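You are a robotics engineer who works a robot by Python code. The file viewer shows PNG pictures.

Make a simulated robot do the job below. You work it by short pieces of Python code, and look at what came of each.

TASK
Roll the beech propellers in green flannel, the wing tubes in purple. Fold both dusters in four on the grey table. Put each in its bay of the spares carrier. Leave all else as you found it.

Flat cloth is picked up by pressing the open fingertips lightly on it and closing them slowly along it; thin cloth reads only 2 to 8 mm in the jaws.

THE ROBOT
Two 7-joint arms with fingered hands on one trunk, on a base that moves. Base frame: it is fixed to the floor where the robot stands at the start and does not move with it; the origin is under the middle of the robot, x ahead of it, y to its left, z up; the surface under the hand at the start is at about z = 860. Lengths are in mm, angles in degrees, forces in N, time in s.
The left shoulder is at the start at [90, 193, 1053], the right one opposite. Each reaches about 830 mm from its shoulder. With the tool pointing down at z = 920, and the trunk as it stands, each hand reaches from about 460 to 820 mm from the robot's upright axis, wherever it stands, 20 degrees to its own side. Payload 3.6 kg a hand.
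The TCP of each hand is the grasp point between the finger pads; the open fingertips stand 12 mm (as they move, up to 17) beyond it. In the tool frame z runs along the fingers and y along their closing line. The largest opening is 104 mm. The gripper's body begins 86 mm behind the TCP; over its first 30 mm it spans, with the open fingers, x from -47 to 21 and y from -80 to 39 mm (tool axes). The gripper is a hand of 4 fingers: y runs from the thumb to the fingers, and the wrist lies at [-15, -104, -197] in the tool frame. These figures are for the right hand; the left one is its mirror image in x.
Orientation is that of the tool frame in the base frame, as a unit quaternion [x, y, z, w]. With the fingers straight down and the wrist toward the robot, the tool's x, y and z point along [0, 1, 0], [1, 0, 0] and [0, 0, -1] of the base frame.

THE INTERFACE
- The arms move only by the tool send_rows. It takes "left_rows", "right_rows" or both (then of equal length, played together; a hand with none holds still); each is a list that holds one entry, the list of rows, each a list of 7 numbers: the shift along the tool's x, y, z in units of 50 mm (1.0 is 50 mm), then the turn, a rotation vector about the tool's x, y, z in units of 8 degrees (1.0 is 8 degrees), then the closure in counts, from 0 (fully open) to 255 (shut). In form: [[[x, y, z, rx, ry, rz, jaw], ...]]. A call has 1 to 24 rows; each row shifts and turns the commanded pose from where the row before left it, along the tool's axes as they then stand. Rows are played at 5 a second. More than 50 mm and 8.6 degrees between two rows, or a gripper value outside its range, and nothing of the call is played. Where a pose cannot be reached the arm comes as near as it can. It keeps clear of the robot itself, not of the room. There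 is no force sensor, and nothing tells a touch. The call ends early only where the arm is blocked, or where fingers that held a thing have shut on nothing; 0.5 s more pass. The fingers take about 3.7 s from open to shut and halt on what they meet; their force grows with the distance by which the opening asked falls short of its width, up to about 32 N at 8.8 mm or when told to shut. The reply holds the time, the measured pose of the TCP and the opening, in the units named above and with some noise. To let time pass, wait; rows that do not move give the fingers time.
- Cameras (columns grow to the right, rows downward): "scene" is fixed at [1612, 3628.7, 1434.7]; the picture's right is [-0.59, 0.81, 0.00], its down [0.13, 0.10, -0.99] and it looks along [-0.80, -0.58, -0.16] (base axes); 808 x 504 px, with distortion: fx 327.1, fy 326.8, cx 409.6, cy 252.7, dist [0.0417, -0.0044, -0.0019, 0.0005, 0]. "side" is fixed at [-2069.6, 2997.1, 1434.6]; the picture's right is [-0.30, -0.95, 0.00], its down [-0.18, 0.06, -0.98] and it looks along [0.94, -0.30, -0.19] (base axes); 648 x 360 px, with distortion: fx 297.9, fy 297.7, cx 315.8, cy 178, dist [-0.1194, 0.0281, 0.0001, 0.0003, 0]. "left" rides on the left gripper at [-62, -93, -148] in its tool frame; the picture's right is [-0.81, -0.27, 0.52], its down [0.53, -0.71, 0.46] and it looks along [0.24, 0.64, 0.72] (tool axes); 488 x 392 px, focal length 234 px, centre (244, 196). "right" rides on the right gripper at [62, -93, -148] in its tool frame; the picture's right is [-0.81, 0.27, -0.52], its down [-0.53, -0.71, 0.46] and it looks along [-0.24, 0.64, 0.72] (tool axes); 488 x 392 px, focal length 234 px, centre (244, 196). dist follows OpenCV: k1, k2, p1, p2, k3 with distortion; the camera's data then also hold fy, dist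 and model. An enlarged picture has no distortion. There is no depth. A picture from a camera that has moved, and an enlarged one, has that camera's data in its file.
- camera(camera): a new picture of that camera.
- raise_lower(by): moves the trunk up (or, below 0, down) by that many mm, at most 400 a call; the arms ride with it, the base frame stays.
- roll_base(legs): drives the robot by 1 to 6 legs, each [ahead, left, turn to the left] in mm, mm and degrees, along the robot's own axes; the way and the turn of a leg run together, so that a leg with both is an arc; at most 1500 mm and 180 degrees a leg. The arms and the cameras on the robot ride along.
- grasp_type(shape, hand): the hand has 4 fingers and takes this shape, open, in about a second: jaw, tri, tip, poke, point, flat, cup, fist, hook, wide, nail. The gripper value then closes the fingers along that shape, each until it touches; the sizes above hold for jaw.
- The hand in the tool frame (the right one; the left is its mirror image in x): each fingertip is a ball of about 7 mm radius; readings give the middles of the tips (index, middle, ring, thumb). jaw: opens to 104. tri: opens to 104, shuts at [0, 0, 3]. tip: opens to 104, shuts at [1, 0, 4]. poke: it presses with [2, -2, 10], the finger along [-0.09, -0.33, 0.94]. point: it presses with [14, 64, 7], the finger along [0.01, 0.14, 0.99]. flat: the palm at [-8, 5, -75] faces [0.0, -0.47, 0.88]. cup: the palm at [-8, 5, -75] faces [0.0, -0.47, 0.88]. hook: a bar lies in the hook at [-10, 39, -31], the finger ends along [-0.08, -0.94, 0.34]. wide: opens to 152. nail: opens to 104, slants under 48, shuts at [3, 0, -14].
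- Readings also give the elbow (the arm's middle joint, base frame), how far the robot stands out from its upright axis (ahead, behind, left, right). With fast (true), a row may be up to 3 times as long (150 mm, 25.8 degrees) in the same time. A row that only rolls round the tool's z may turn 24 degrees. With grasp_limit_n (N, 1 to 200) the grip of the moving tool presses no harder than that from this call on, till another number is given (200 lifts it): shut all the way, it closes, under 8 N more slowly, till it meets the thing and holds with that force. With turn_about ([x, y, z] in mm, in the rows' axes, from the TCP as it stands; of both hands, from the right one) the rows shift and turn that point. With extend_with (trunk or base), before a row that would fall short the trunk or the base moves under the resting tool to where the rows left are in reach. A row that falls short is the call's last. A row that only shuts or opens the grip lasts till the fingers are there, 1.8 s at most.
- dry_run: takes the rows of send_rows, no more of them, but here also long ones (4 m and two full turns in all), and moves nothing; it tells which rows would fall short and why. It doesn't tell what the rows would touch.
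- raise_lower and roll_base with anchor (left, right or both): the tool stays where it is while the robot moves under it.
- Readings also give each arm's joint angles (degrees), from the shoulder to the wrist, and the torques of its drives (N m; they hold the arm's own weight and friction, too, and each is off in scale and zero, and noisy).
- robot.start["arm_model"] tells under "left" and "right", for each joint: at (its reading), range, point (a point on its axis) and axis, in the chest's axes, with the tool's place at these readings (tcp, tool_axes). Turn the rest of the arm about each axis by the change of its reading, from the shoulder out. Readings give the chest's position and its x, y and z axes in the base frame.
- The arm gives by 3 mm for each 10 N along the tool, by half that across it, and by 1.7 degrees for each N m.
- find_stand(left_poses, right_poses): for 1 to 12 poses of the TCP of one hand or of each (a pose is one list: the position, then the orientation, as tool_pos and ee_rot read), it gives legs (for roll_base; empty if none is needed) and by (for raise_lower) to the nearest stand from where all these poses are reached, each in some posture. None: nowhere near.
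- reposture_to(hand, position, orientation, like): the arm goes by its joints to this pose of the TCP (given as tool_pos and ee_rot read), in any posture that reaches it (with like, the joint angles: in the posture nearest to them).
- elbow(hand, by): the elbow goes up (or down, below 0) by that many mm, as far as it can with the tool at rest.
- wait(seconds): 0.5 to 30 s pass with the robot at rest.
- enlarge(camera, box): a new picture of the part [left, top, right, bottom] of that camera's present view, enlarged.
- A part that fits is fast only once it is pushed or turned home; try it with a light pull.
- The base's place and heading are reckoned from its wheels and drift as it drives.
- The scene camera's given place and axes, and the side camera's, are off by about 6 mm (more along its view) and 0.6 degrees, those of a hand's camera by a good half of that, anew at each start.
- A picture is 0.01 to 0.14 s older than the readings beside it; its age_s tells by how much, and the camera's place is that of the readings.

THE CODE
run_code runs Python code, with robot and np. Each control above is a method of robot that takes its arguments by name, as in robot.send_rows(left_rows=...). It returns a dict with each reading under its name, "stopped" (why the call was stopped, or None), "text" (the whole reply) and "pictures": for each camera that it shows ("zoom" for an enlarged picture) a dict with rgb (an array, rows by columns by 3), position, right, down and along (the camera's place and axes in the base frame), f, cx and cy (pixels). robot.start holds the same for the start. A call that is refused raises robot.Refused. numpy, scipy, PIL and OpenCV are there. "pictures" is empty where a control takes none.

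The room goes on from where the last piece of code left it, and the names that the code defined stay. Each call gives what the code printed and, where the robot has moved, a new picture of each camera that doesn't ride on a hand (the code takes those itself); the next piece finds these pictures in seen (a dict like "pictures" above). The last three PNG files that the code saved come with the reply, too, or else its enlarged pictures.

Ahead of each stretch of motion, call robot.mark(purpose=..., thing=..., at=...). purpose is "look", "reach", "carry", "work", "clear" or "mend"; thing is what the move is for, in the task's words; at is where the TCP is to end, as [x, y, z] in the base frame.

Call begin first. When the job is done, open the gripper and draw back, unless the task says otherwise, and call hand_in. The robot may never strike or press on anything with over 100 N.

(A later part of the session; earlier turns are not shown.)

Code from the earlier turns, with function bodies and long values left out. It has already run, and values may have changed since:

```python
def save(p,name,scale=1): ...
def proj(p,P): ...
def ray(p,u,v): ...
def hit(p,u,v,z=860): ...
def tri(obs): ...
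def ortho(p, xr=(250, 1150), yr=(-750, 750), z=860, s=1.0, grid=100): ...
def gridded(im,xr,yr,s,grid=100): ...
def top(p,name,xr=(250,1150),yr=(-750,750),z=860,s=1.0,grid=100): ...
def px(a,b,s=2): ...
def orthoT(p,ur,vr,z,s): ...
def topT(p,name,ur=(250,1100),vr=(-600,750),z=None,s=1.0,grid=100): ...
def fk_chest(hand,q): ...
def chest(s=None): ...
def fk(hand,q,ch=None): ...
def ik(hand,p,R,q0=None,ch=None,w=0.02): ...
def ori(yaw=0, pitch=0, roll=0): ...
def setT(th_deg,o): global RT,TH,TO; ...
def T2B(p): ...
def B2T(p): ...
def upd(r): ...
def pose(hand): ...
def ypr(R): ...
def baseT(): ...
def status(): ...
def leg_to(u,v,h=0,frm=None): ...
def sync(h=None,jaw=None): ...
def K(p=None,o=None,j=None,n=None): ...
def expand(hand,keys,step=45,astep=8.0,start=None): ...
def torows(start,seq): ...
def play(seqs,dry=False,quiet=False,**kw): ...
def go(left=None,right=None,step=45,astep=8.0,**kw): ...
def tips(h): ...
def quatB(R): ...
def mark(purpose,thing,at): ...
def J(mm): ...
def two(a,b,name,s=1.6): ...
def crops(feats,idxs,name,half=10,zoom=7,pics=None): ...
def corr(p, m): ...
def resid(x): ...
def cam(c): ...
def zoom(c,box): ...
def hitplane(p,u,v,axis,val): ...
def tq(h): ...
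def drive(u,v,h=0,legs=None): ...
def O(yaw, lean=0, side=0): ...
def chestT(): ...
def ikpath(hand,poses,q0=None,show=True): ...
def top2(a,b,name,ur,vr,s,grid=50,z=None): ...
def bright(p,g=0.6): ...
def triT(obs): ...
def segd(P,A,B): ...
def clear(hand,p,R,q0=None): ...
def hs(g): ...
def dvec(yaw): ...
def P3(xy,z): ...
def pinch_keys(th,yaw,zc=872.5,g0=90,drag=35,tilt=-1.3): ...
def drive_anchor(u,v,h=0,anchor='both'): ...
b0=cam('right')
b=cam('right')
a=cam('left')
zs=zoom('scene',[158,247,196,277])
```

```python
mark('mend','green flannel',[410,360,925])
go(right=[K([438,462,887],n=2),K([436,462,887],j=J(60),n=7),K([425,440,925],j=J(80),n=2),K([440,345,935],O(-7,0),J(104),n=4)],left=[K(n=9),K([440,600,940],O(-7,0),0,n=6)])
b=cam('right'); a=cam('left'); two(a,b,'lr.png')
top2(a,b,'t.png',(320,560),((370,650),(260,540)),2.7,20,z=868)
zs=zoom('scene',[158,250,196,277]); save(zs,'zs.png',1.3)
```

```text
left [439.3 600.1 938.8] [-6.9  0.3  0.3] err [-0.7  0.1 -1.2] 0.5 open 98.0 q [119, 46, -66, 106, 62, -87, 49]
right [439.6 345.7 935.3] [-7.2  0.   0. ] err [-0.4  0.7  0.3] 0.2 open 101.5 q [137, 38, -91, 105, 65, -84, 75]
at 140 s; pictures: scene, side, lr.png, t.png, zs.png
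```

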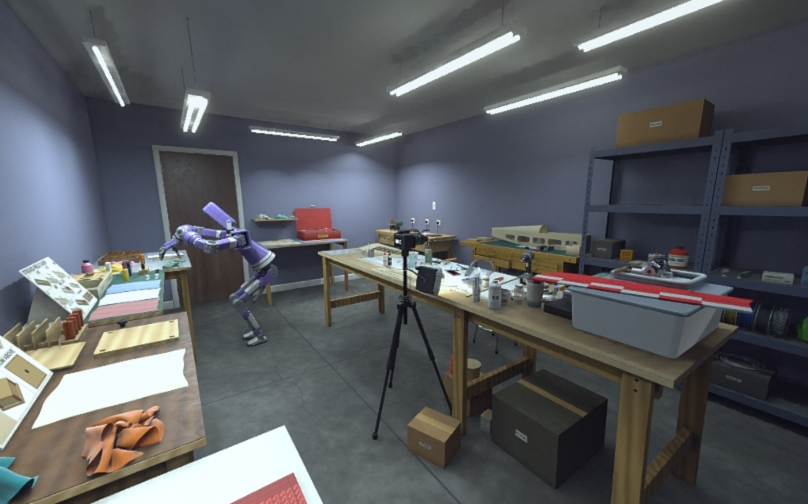

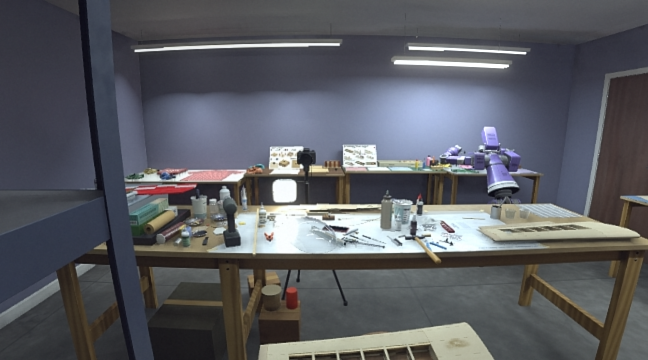

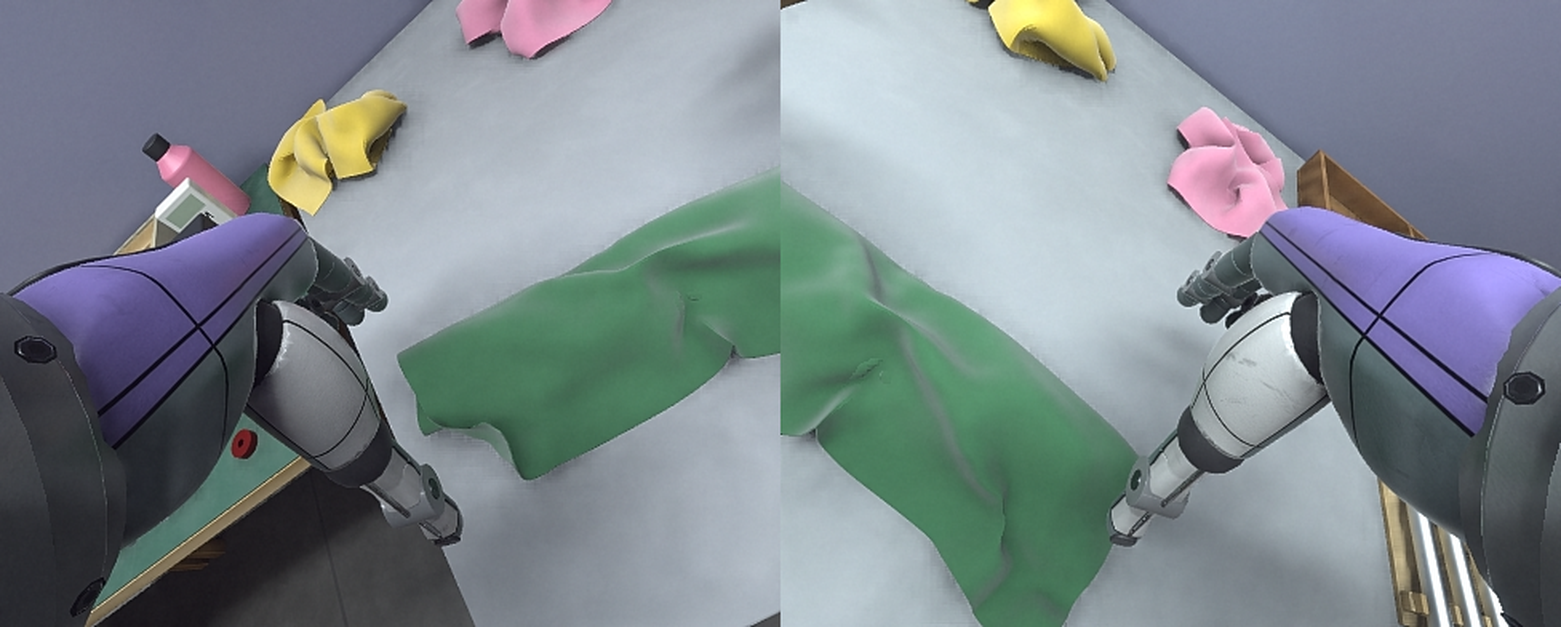

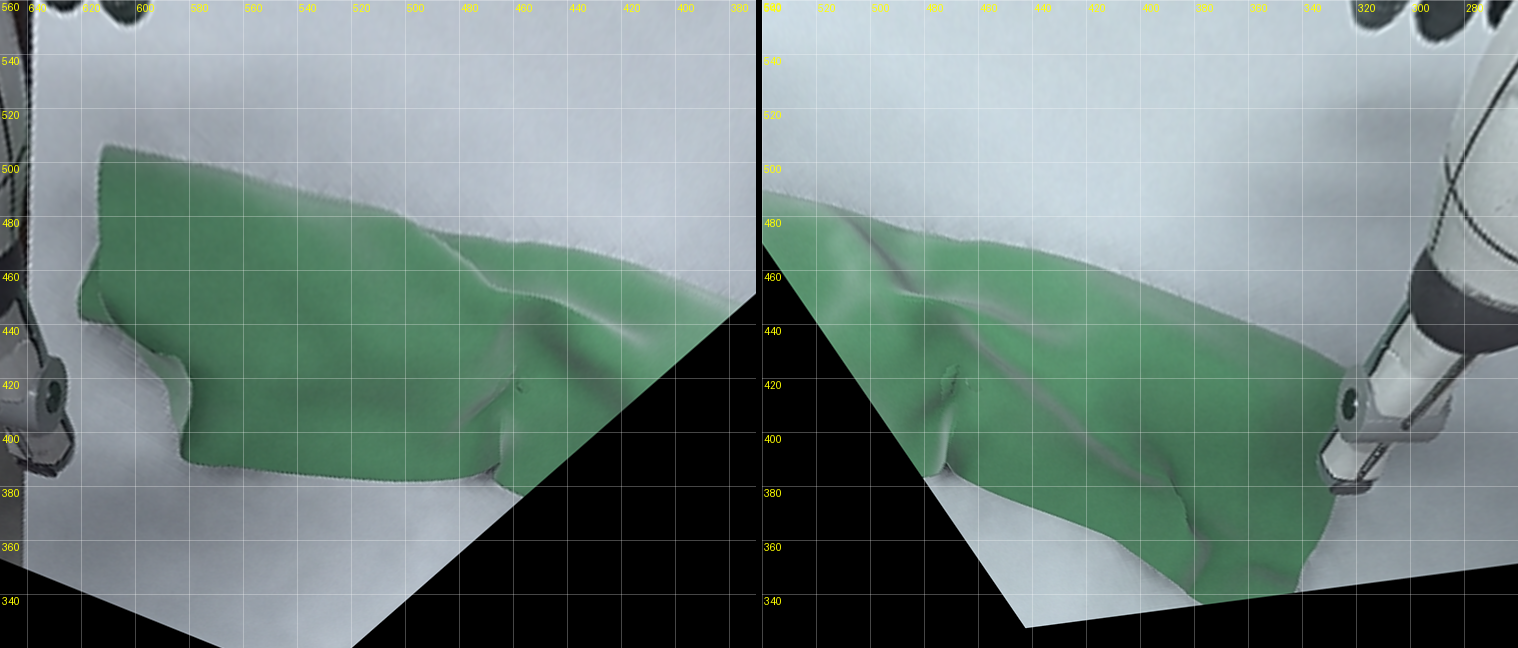

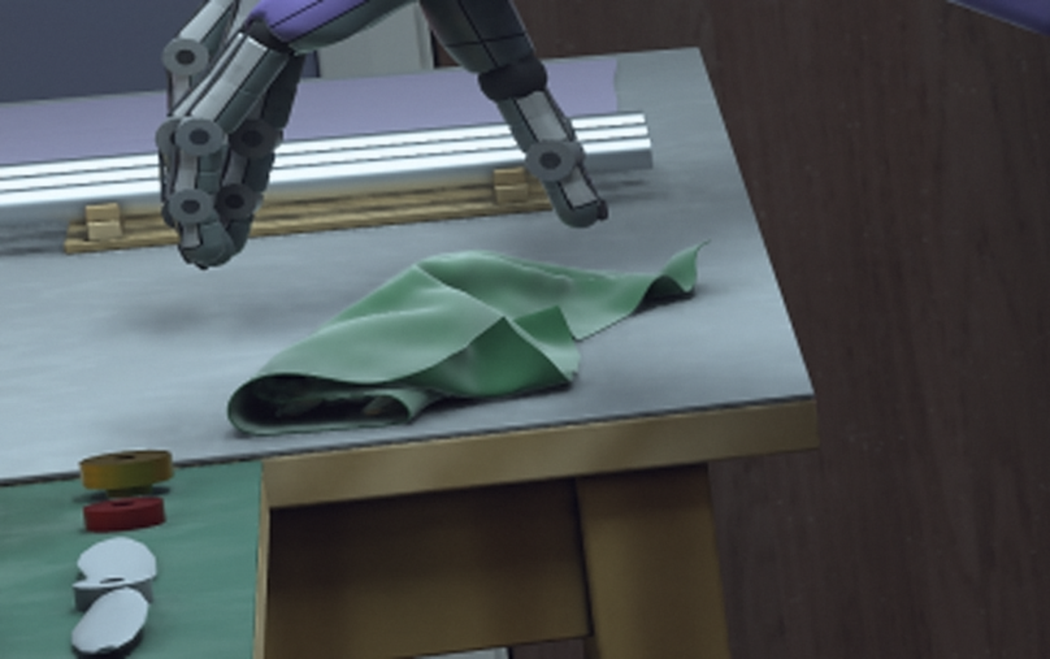

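```python
mark('mend','green flannel',[420,556,872])
d=dvec(-8); th=np.array([399,556.]); c=th+hs(104)*d
go(left=[K(P3(c,900),O(-8,-1.5),0,n=3),K(P3(c,875),n=2),K(P3(c,871.5),n=2)],right=[K([405,295,940],O(-15,0),0,n=5)])
print(tips('left').round(1))
go(left=[K(P3(c-38*d,871.5),n=8)])
print(tips('left').round(1))
b=cam('right'); a=cam('left'); two(a,b,'lr.png')
top2(a,b,'t.png',(300,540),((370,650),(260,540)),2.7,20,z=868)
zs=zoom('scene',[160,250,200,277]); save(zs,'zs.png',1.3)
```

```text
left [456.9 547.9 871. ] [-7.9 -1.3  0.3] err [-0.8  0.1 -0.5] 0.2 open 98.0 q [113, 39, -71, 104, 52, -80, 54]
right [404.9 295.2 940.5] [-15.   -0.1  -0.3] err [-0.1  0.2  0.5] 0.3 open 101.5 q [140, 46, -92, 114, 66, -89, 82]
[[512.6 533.2 869.6]
 [516.8 549.8 868.2]
 [520.6 566.6 872.7]
 [397.5 555.7 868. ]]
left [419.9 552.9 870.7] [-7.9 -1.3  0.4] err [-0.2 -0.1 -0.8] 0.2 open 98.9 q [111, 42, -70, 113, 51, -84, 59]
[[475.5 538.3 869.4]
 [479.8 554.9 867.9]
 [483.5 571.6 872.5]
 [361.3 561.2 867.8]]
at 144 s; pictures: scene, side, lr.png, t.png, zs.png
```

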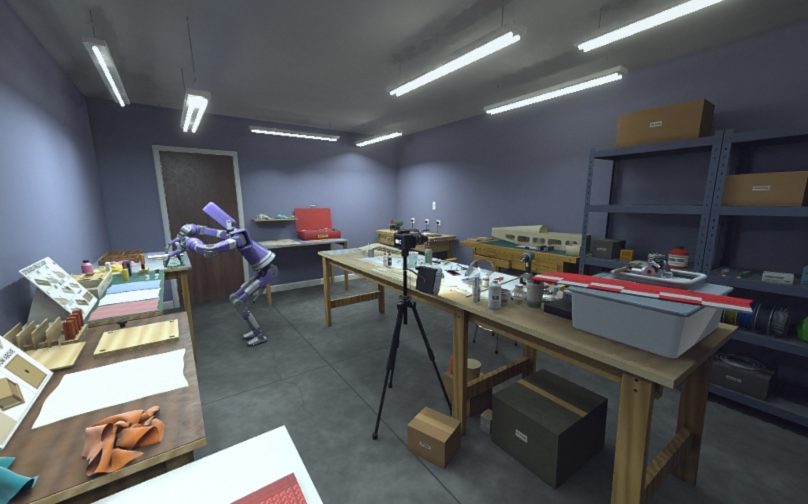

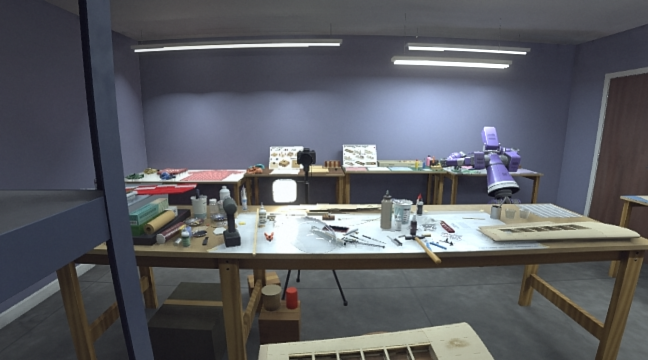

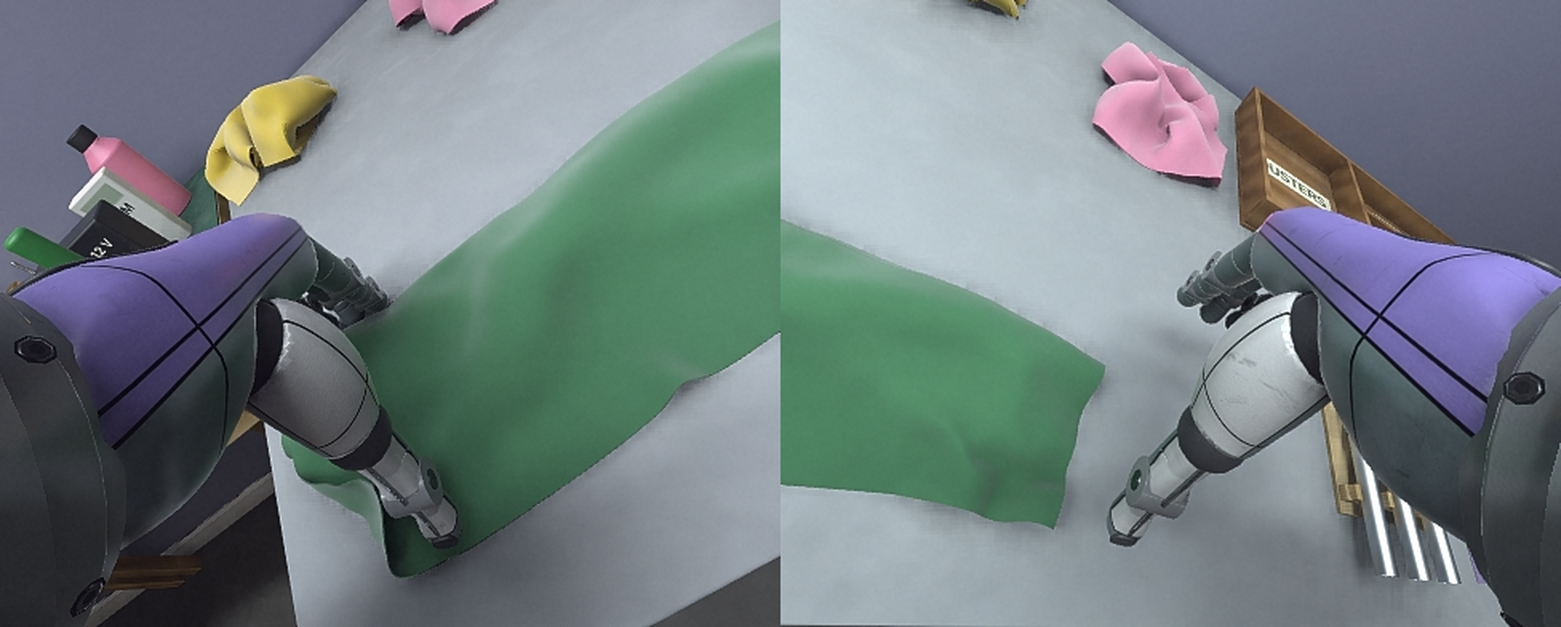

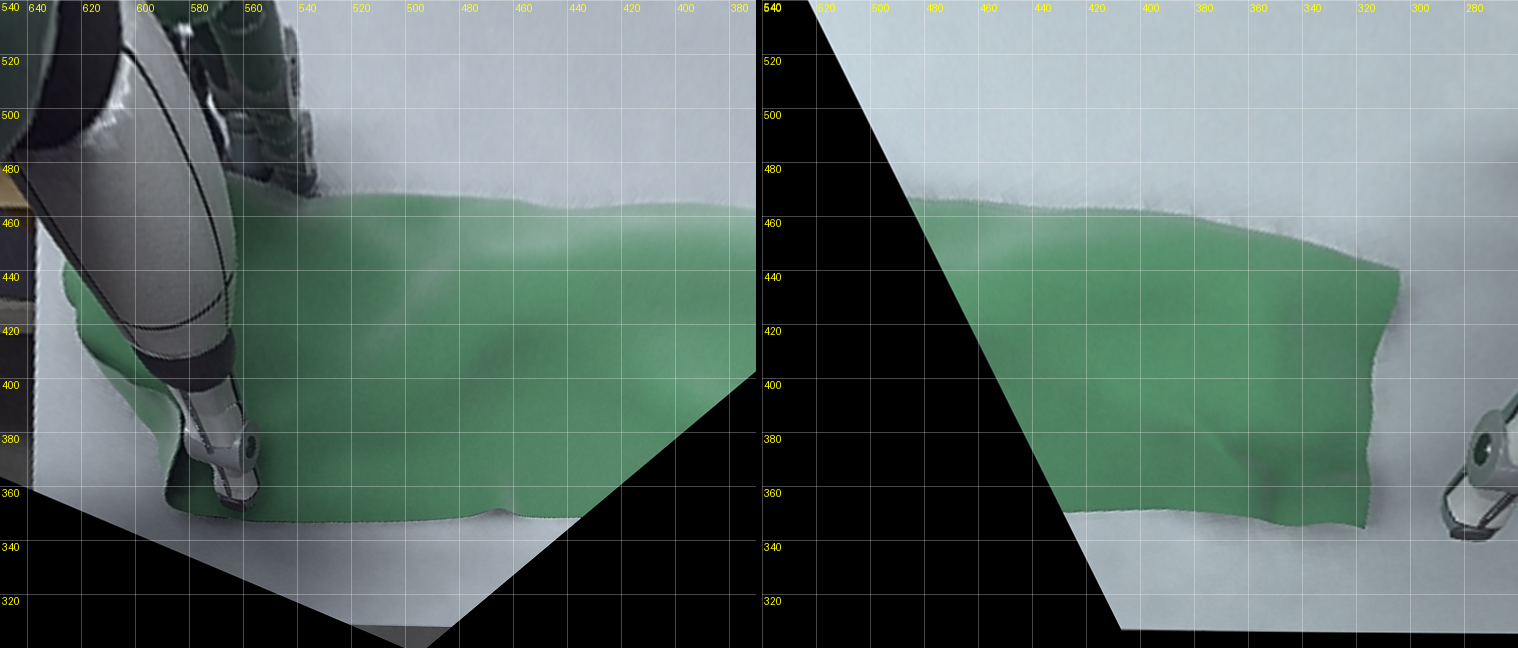

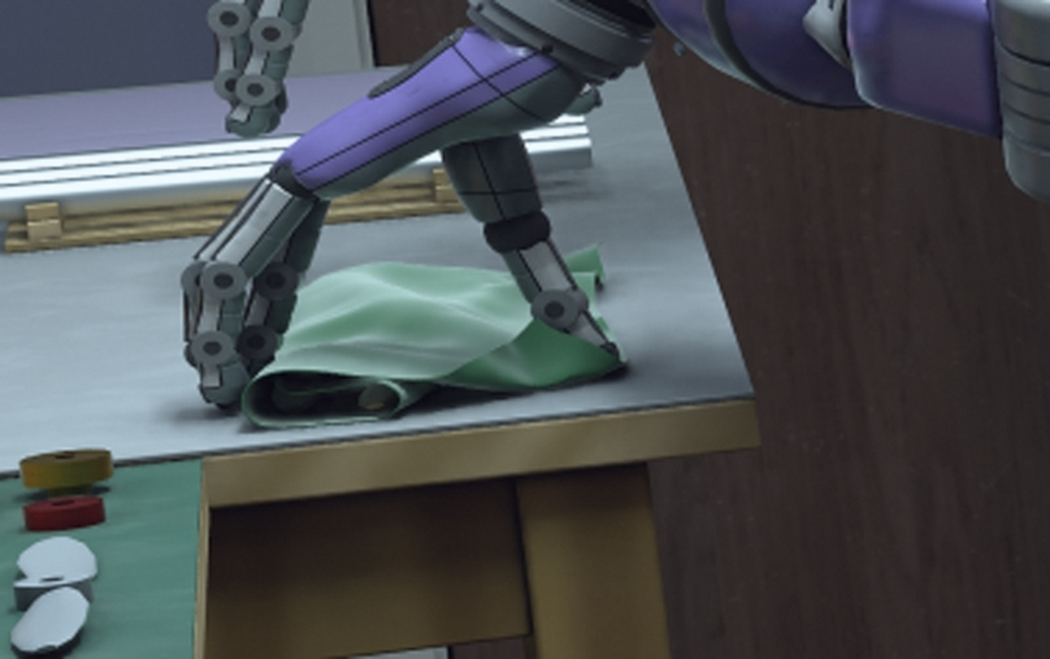

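```python
zs=zoom('scene',[166,264,184,275]); save(zs,'zs0.png',1.3)
mark('reach','green flannel',[448,603,873])
go(left=[K([420,553,910],n=2),K([447,603,915],O(-5,0),J(84),n=4),K([447,603,880],n=2),K([447,603,872.5],n=2)],right=[K([415,326,925],O(-8,0),J(84),n=6),K([415,326,880],n=2),K([415,326,873],n=2)])
print(tips('left').round(1),tips('right').round(1))
a0=cam('left'); b0=cam('right'); two(a0,b0,'lr0.png')
```

```text
left [447.8 603.6 871.8] [-4.8 -0.1  0.5] err [ 0.8  0.6 -0.7] 0.6 open 87.6 q [111, 46, -69, 107, 54, -81, 52]
right [414.4 326.  873.2] [-7.9 -0.1 -0.2] err [-0.6  0.   0.2] 0.3 open 89.0 q [132, 43, -95, 114, 58, -81, 82]
[[497.1 593.3 867.1]
 [498.  610.5 867.6]
 [499.3 625.5 872.1]
 [400.2 608.1 869.4]] [[463.7 325.8 867.3]
 [460.7 309.  869.5]
 [458.5 292.7 872.8]
 [367.1 332.5 869. ]]
at 147 s; pictures: scene, side, zs0.png, lr0.png
```

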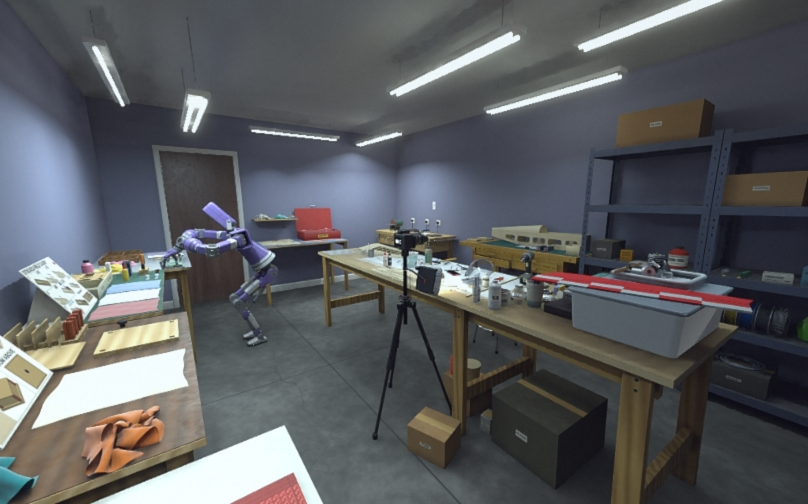

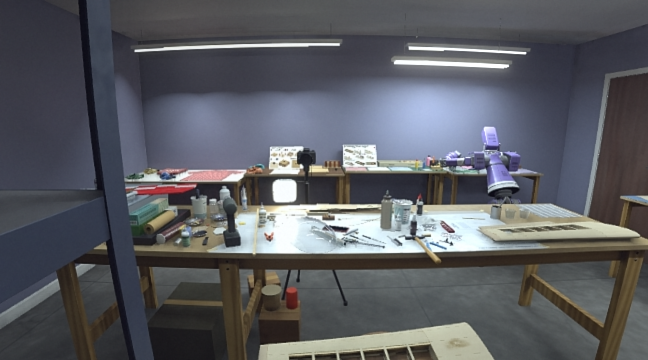

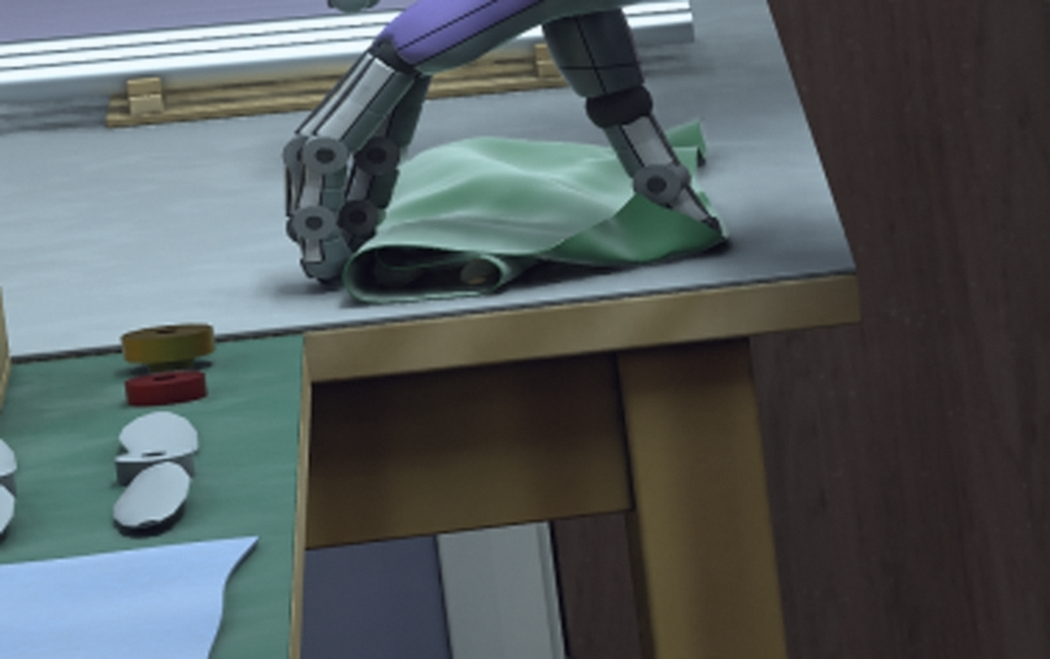

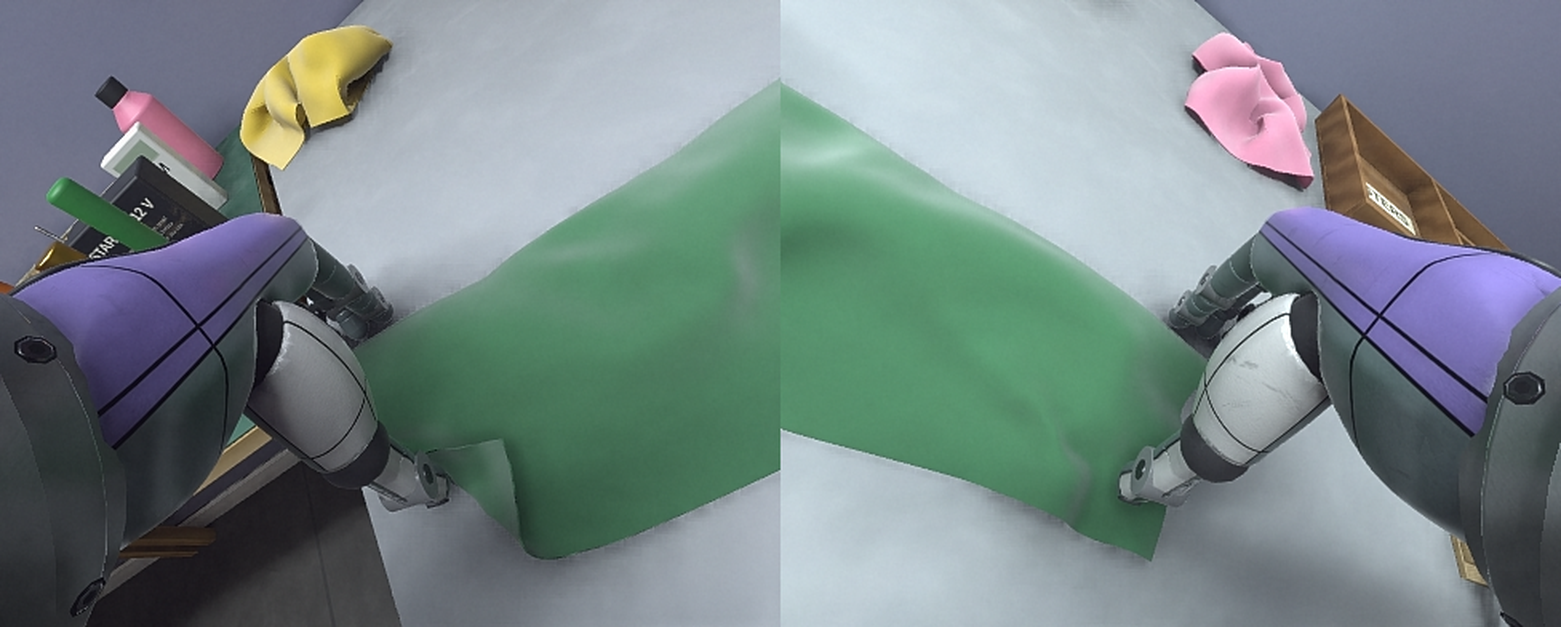

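```python
go(left=[K([449,603,872.7],j=J(6),n=16),K(j=255),K()],right=[K([416,326,873.5],j=J(6),n=16),K(j=255),K()],grasp_limit_n=10)
print(tips('left').round(1),tips('right').round(1))
a0=cam('left'); b0=cam('right'); two(a0,b0,'lr0.png')
mark('work','green flannel',[375,326,885])
go(left=[K([449,603,900],n=4)],right=[K([417,326,900],n=4)])
a=cam('left'); b=cam('right'); two(a,b,'lr.png')
zs=zoom('scene',[160,247,200,277]); save(zs,'zs.png',1.3)
```

```text
left [448.8 602.8 872.1] [-4.9  0.1  0.5] err [-0.2 -0.2 -0.6] 0.5 open 11.3 q [112, 46, -69, 106, 54, -81, 52]
right [415.9 326.2 873.5] [-7.9 -0.1 -0.2] err [-0.1  0.2  0. ] 0.3 open 10.4 q [132, 43, -95, 114, 58, -81, 82]
[[459.6 596.4 868. ]
 [460.9 612.6 869.6]
 [461.  630.1 872.2]
 [443.2 603.  870.7]] [[426.3 330.  869.7]
 [424.2 313.6 870.1]
 [420.  297.7 873.1]
 [412.5 328.3 873.2]]
left [448.5 603.2 898.1] [-4.8  0.2  0.5] err [-0.5  0.2 -1.9] 0.6 open 5.2 q [115, 46, -68, 106, 57, -83, 51]
right [416.9 325.8 899.5] [-7.9 -0.1 -0.2] err [-0.1 -0.2 -0.5] 0.3 open 9.3 q [134, 43, -93, 113, 61, -83, 80]
at 156 s; pictures: scene, side, lr0.png, lr.png, zs.png
```

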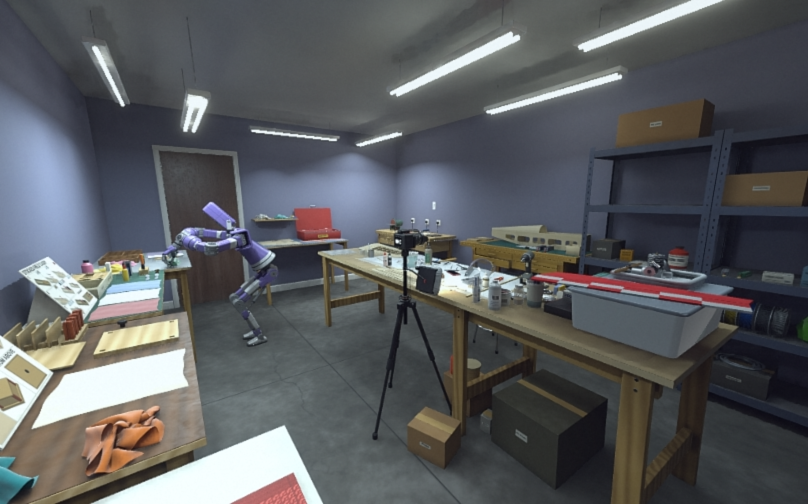

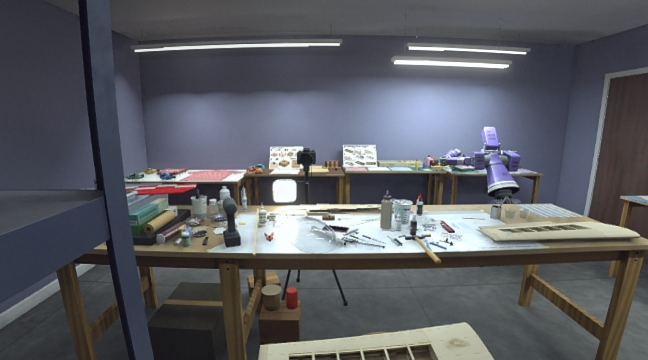

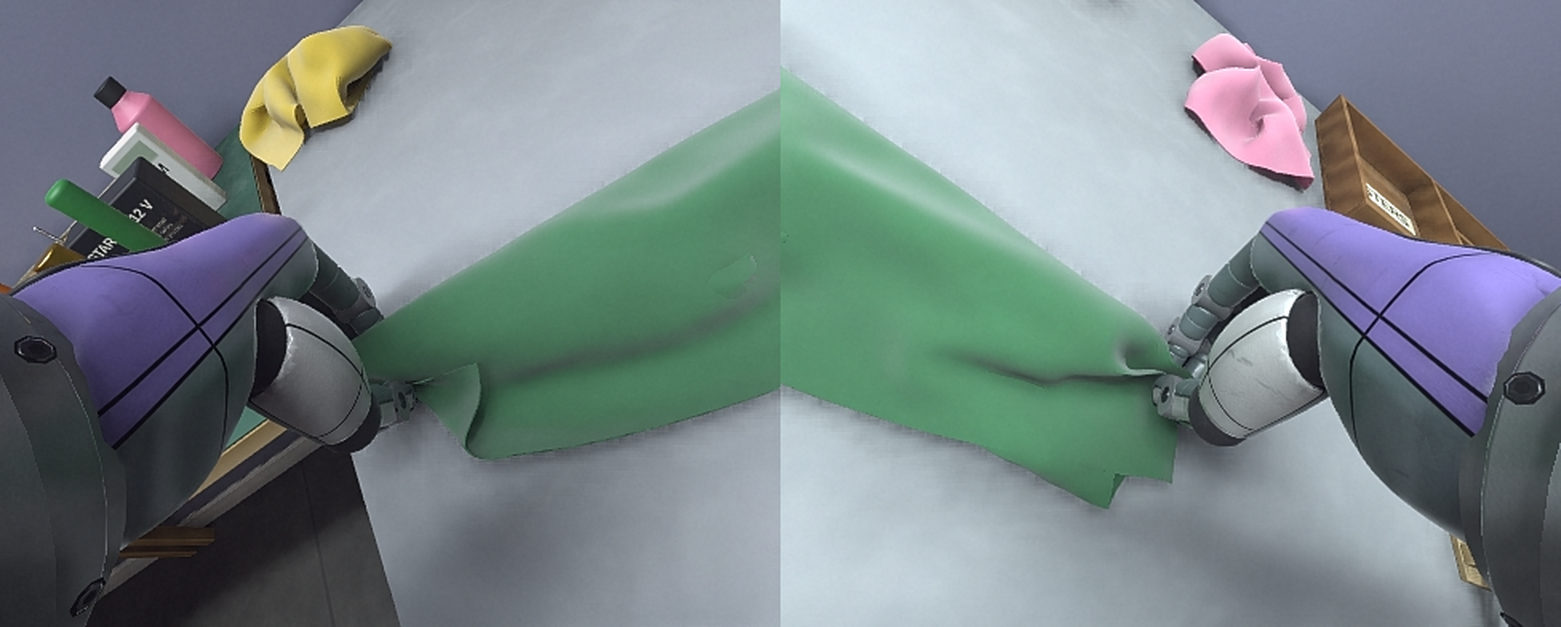

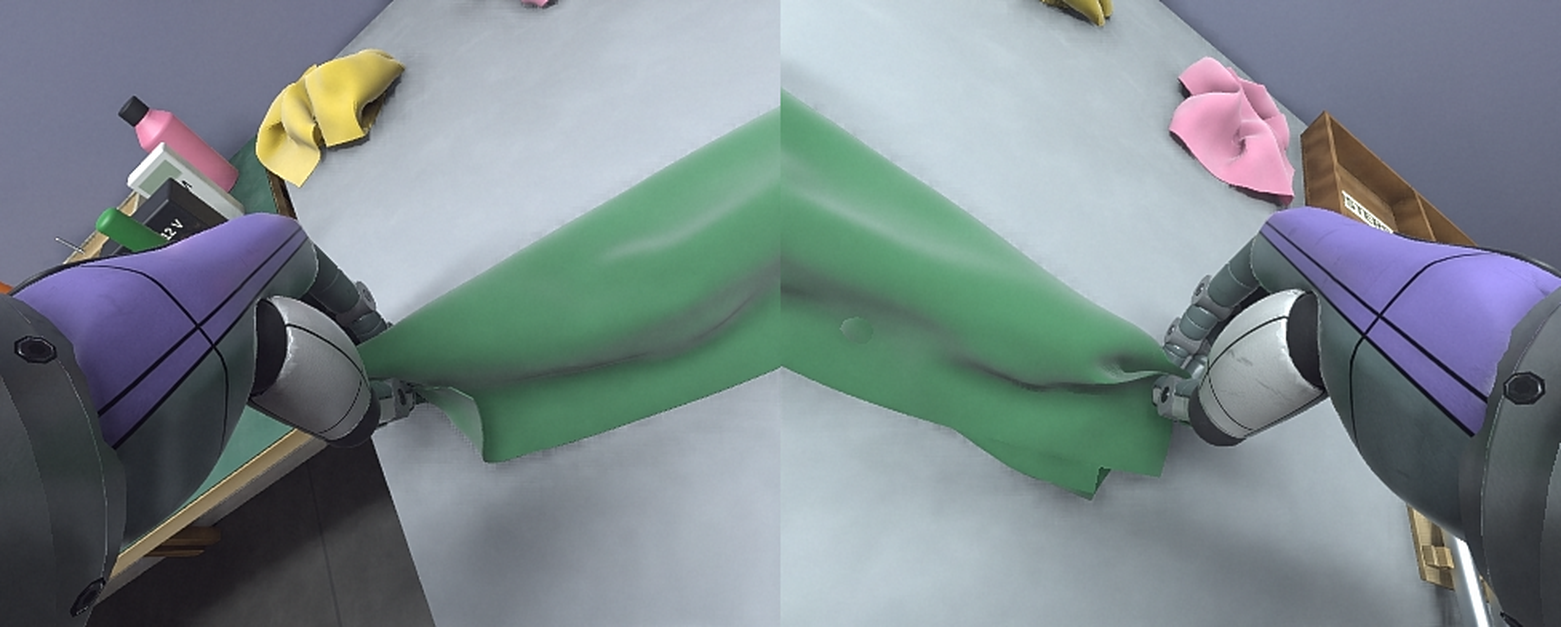

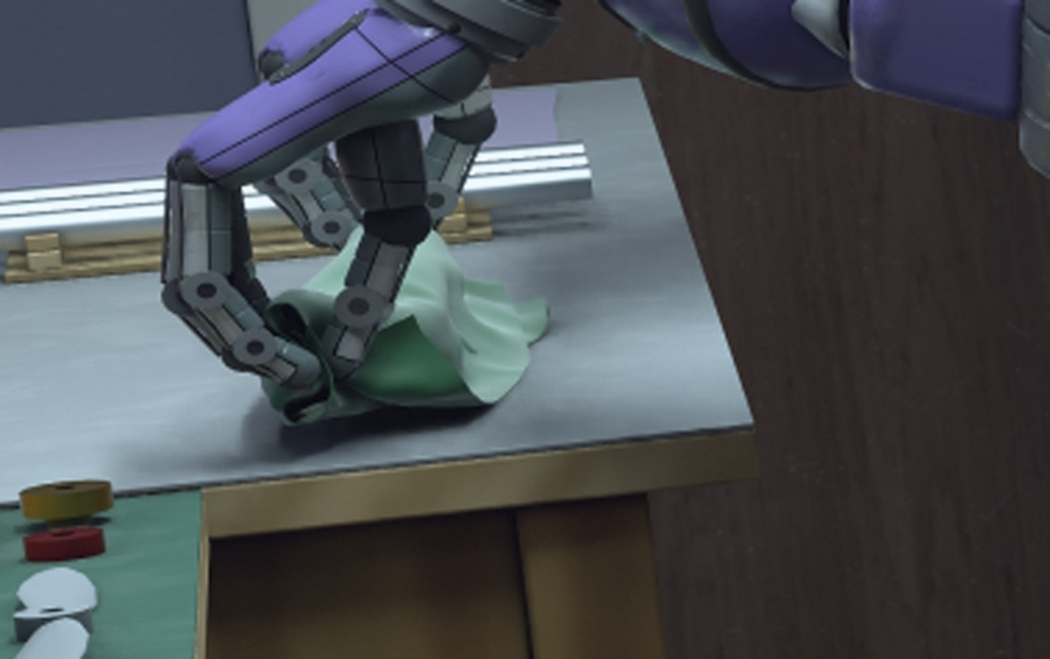

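```python
go(left=[K([440,604,938],O(-2,-28),n=6)],right=[K([430,325,938],O(-3,-28),n=6)])
a=cam('left'); b=cam('right'); two(a,b,'lr.png')
zs=zoom('scene',[160,244,200,277]); save(zs,'zs.png',1.3)
```

```text
left [440.1 603.6 936.2] [ -2.2 -28.    1. ] err [ 0.1 -0.4 -1.8] 0.1 open 4.3 q [108, 54, -68, 128, 26, -78, 69]
right [430.1 325.3 938.2] [ -3.5 -28.1   1.5] err [0.1 0.3 0.2] 0.2 open 9.3 q [132, 49, -96, 129, 28, -81, 91]
at 158 s; pictures: scene, side, lr.png, zs.png
```

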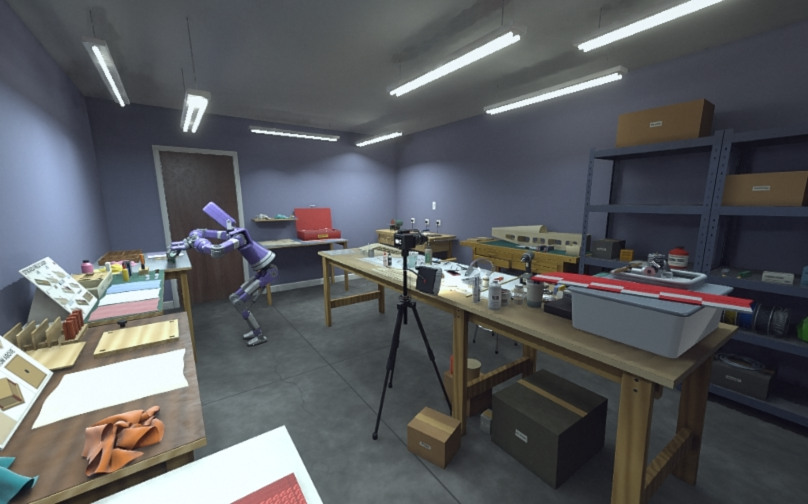

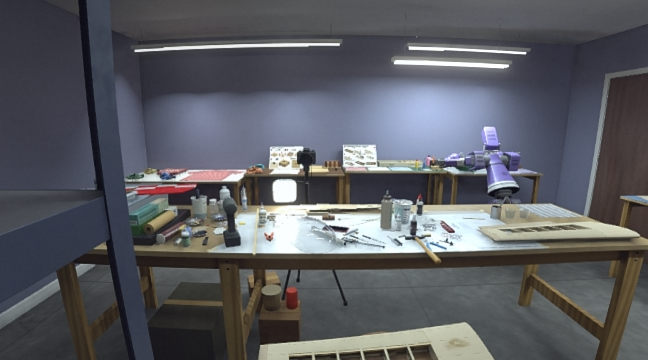

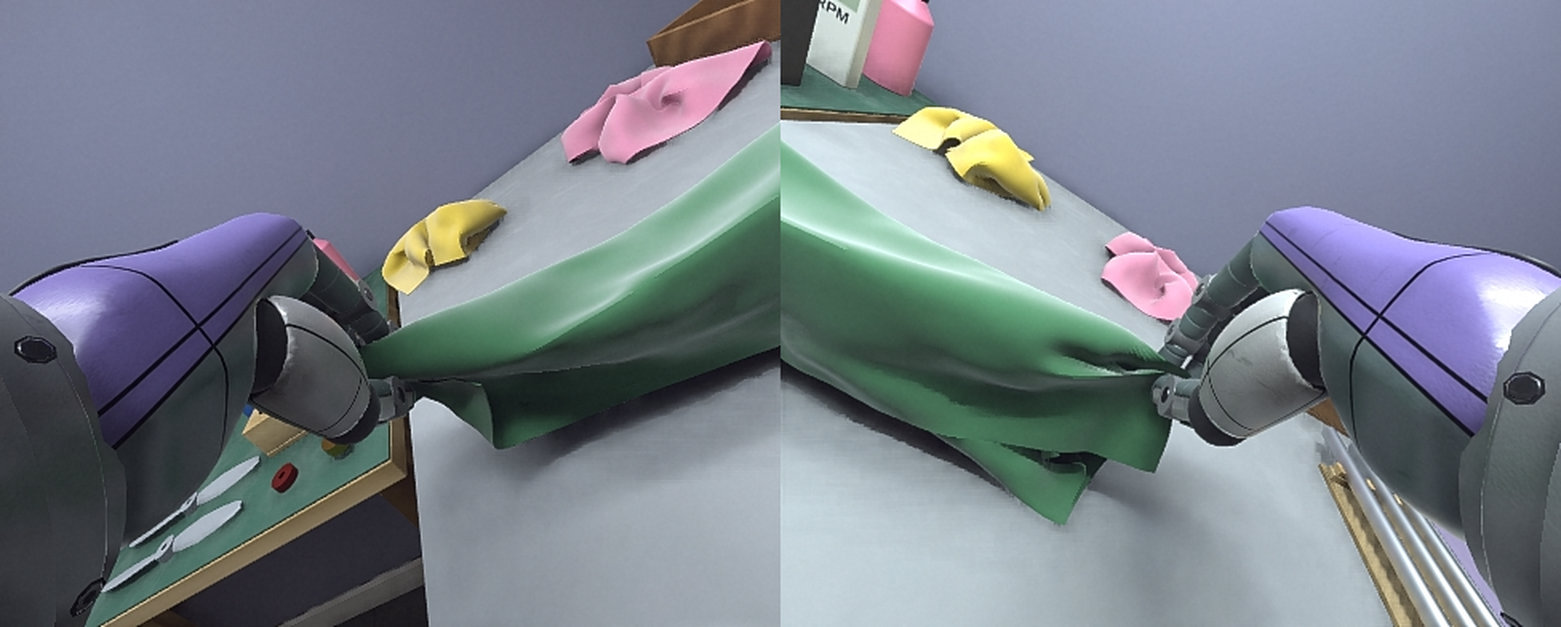

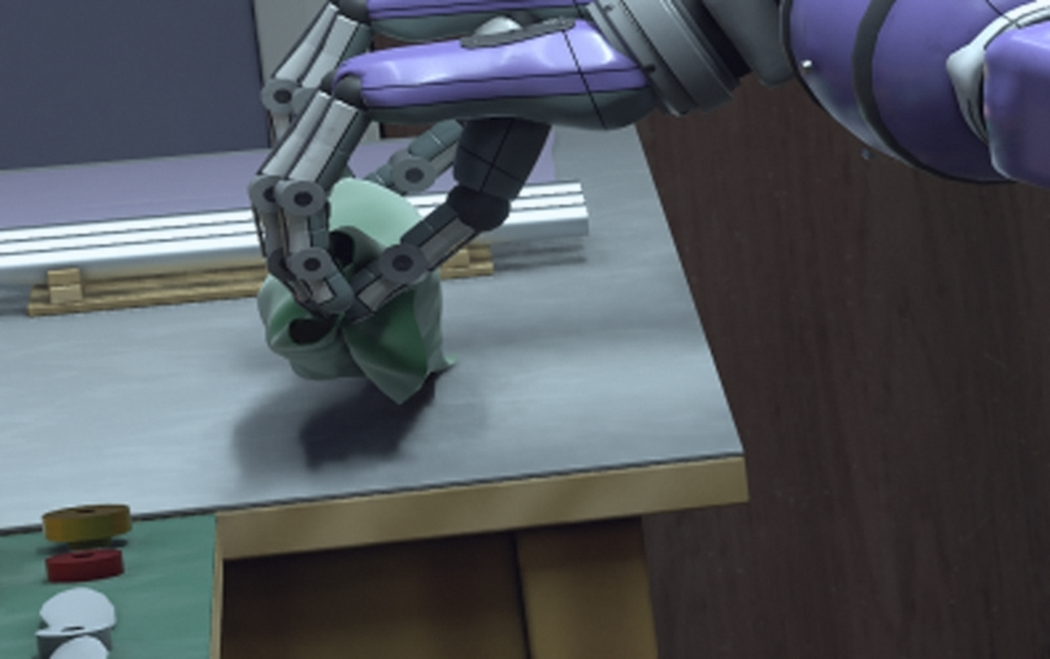

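```python
z1=zoom('right',[60,190,270,345]); save(bright(z1,.7),'z1.png',2)
z2=zoom('left',[220,150,488,330]); save(bright(z2,.7),'z2.png',2)
z3=zoom('side',[395,150,455,185]); save(z3,'z3.png',1.6)
```

```text
at 158 s; pictures: z1.png, z2.png, z3.png
```

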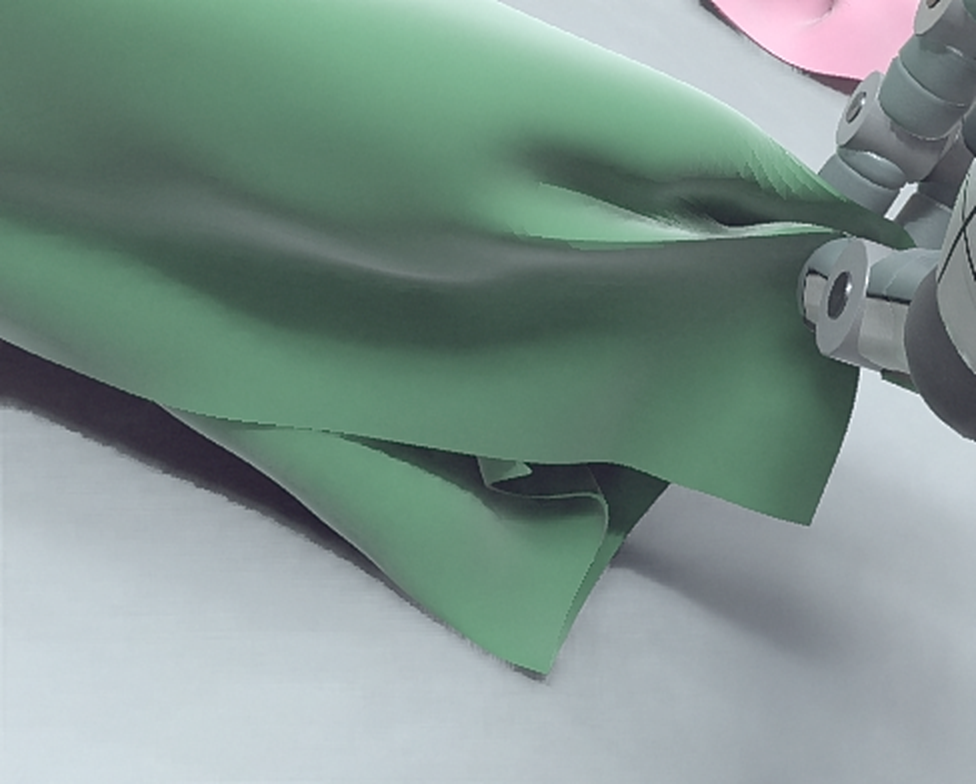

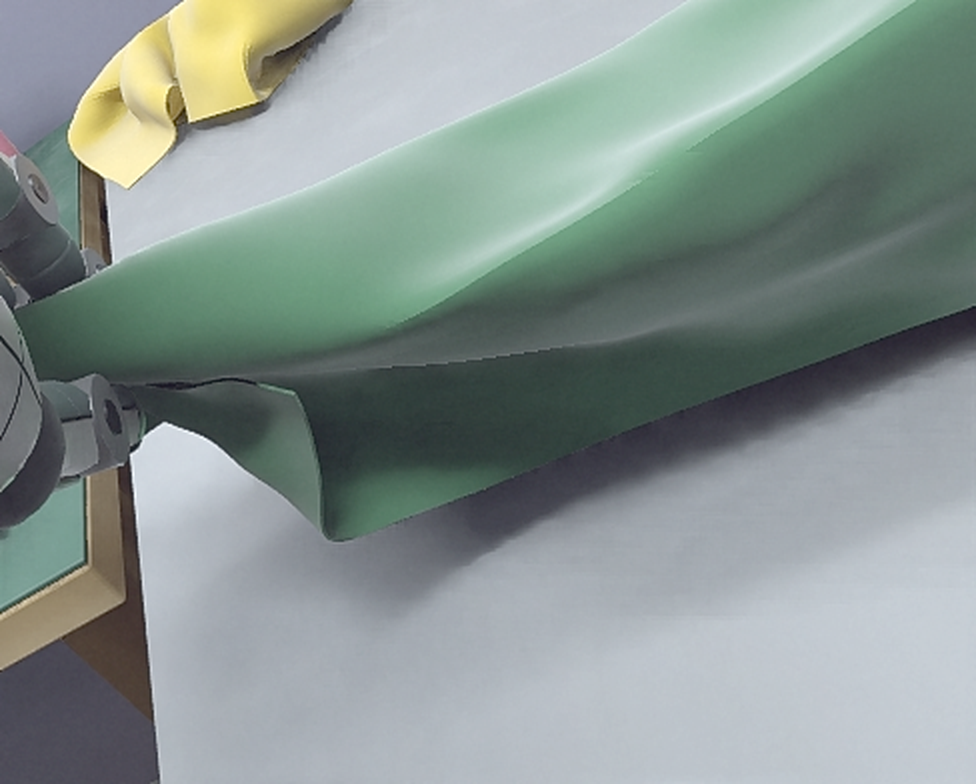

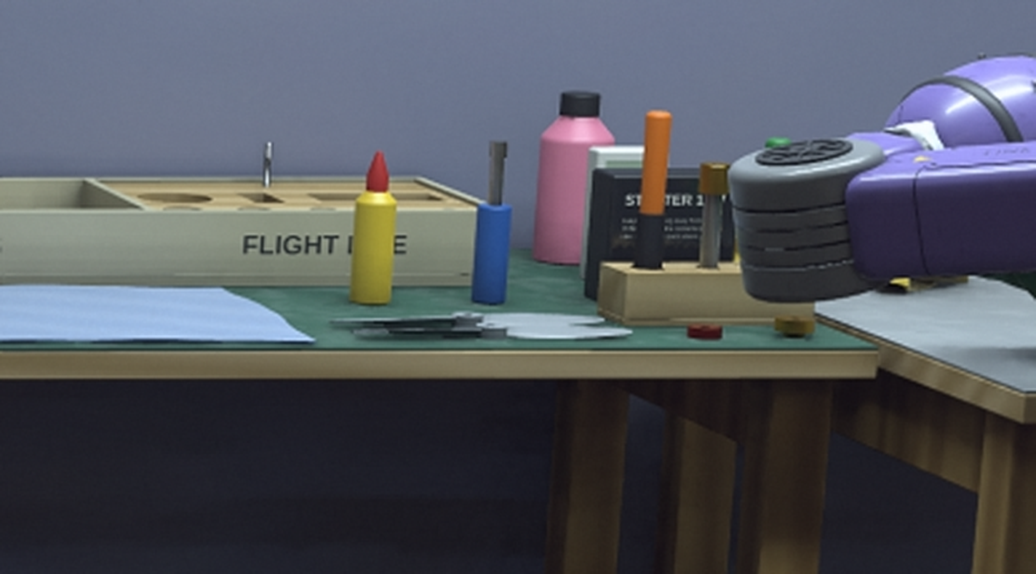

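```python
mark('mend','green flannel',[455,326,880])
go(left=[K([440,604,920],O(-2,-10),n=3),K([452,604,895],O(-2,5),n=3),K([462,604,880],O(-2,5),n=3),K([460,604,880],j=J(45),n=6),K([445,600,945],O(-20,0),J(70),n=4)],
   right=[K([432,325,920],O(-3,-10),n=3),K([445,325,895],O(-3,5),n=3),K([455,325,880],O(-3,5),n=3),K([453,325,880],j=J(45),n=6),K([435,320,945],O(20,0),J(70),n=4)])
go(left=[K([410,590,960],O(-70,0),J(90),n=7)],right=[K([410,330,960],O(70,0),J(90),n=7)])
a=cam('left'); b=cam('right'); two(a,b,'lr.png')
top2(a,b,'t.png',(300,540),((370,650),(260,540)),2.7,20,z=866)
zs=zoom('scene',[160,250,200,277]); save(zs,'zs.png',1.3)
```

```text
left [445.3 600.1 944.1] [-20.2   0.1   0.2] err [ 0.3  0.1 -0.9] 0.2 open 69.9 q [118, 47, -64, 102, 69, -80, 32]
right [435.8 320.3 945.2] [20.3  0.  -0.2] err [0.8 0.3 0.2] 0.3 open 70.8 q [137, 48, -89, 104, 77, -68, 40]
left [410.3 590.1 958. ] [-70.2   0.2   0.2] err [ 0.3  0.1 -2. ] 0.4 open 91.6 q [116, 45, -57, 91, 100, -83, -25]
right [410.7 330.1 959.6] [70.2  0.  -0.3] err [ 0.7  0.1 -0.4] 0.3 open 91.3 q [131, 47, -80, 91, 110, -71, -26]
at 166 s; pictures: scene, side, lr.png, t.png, zs.png
```

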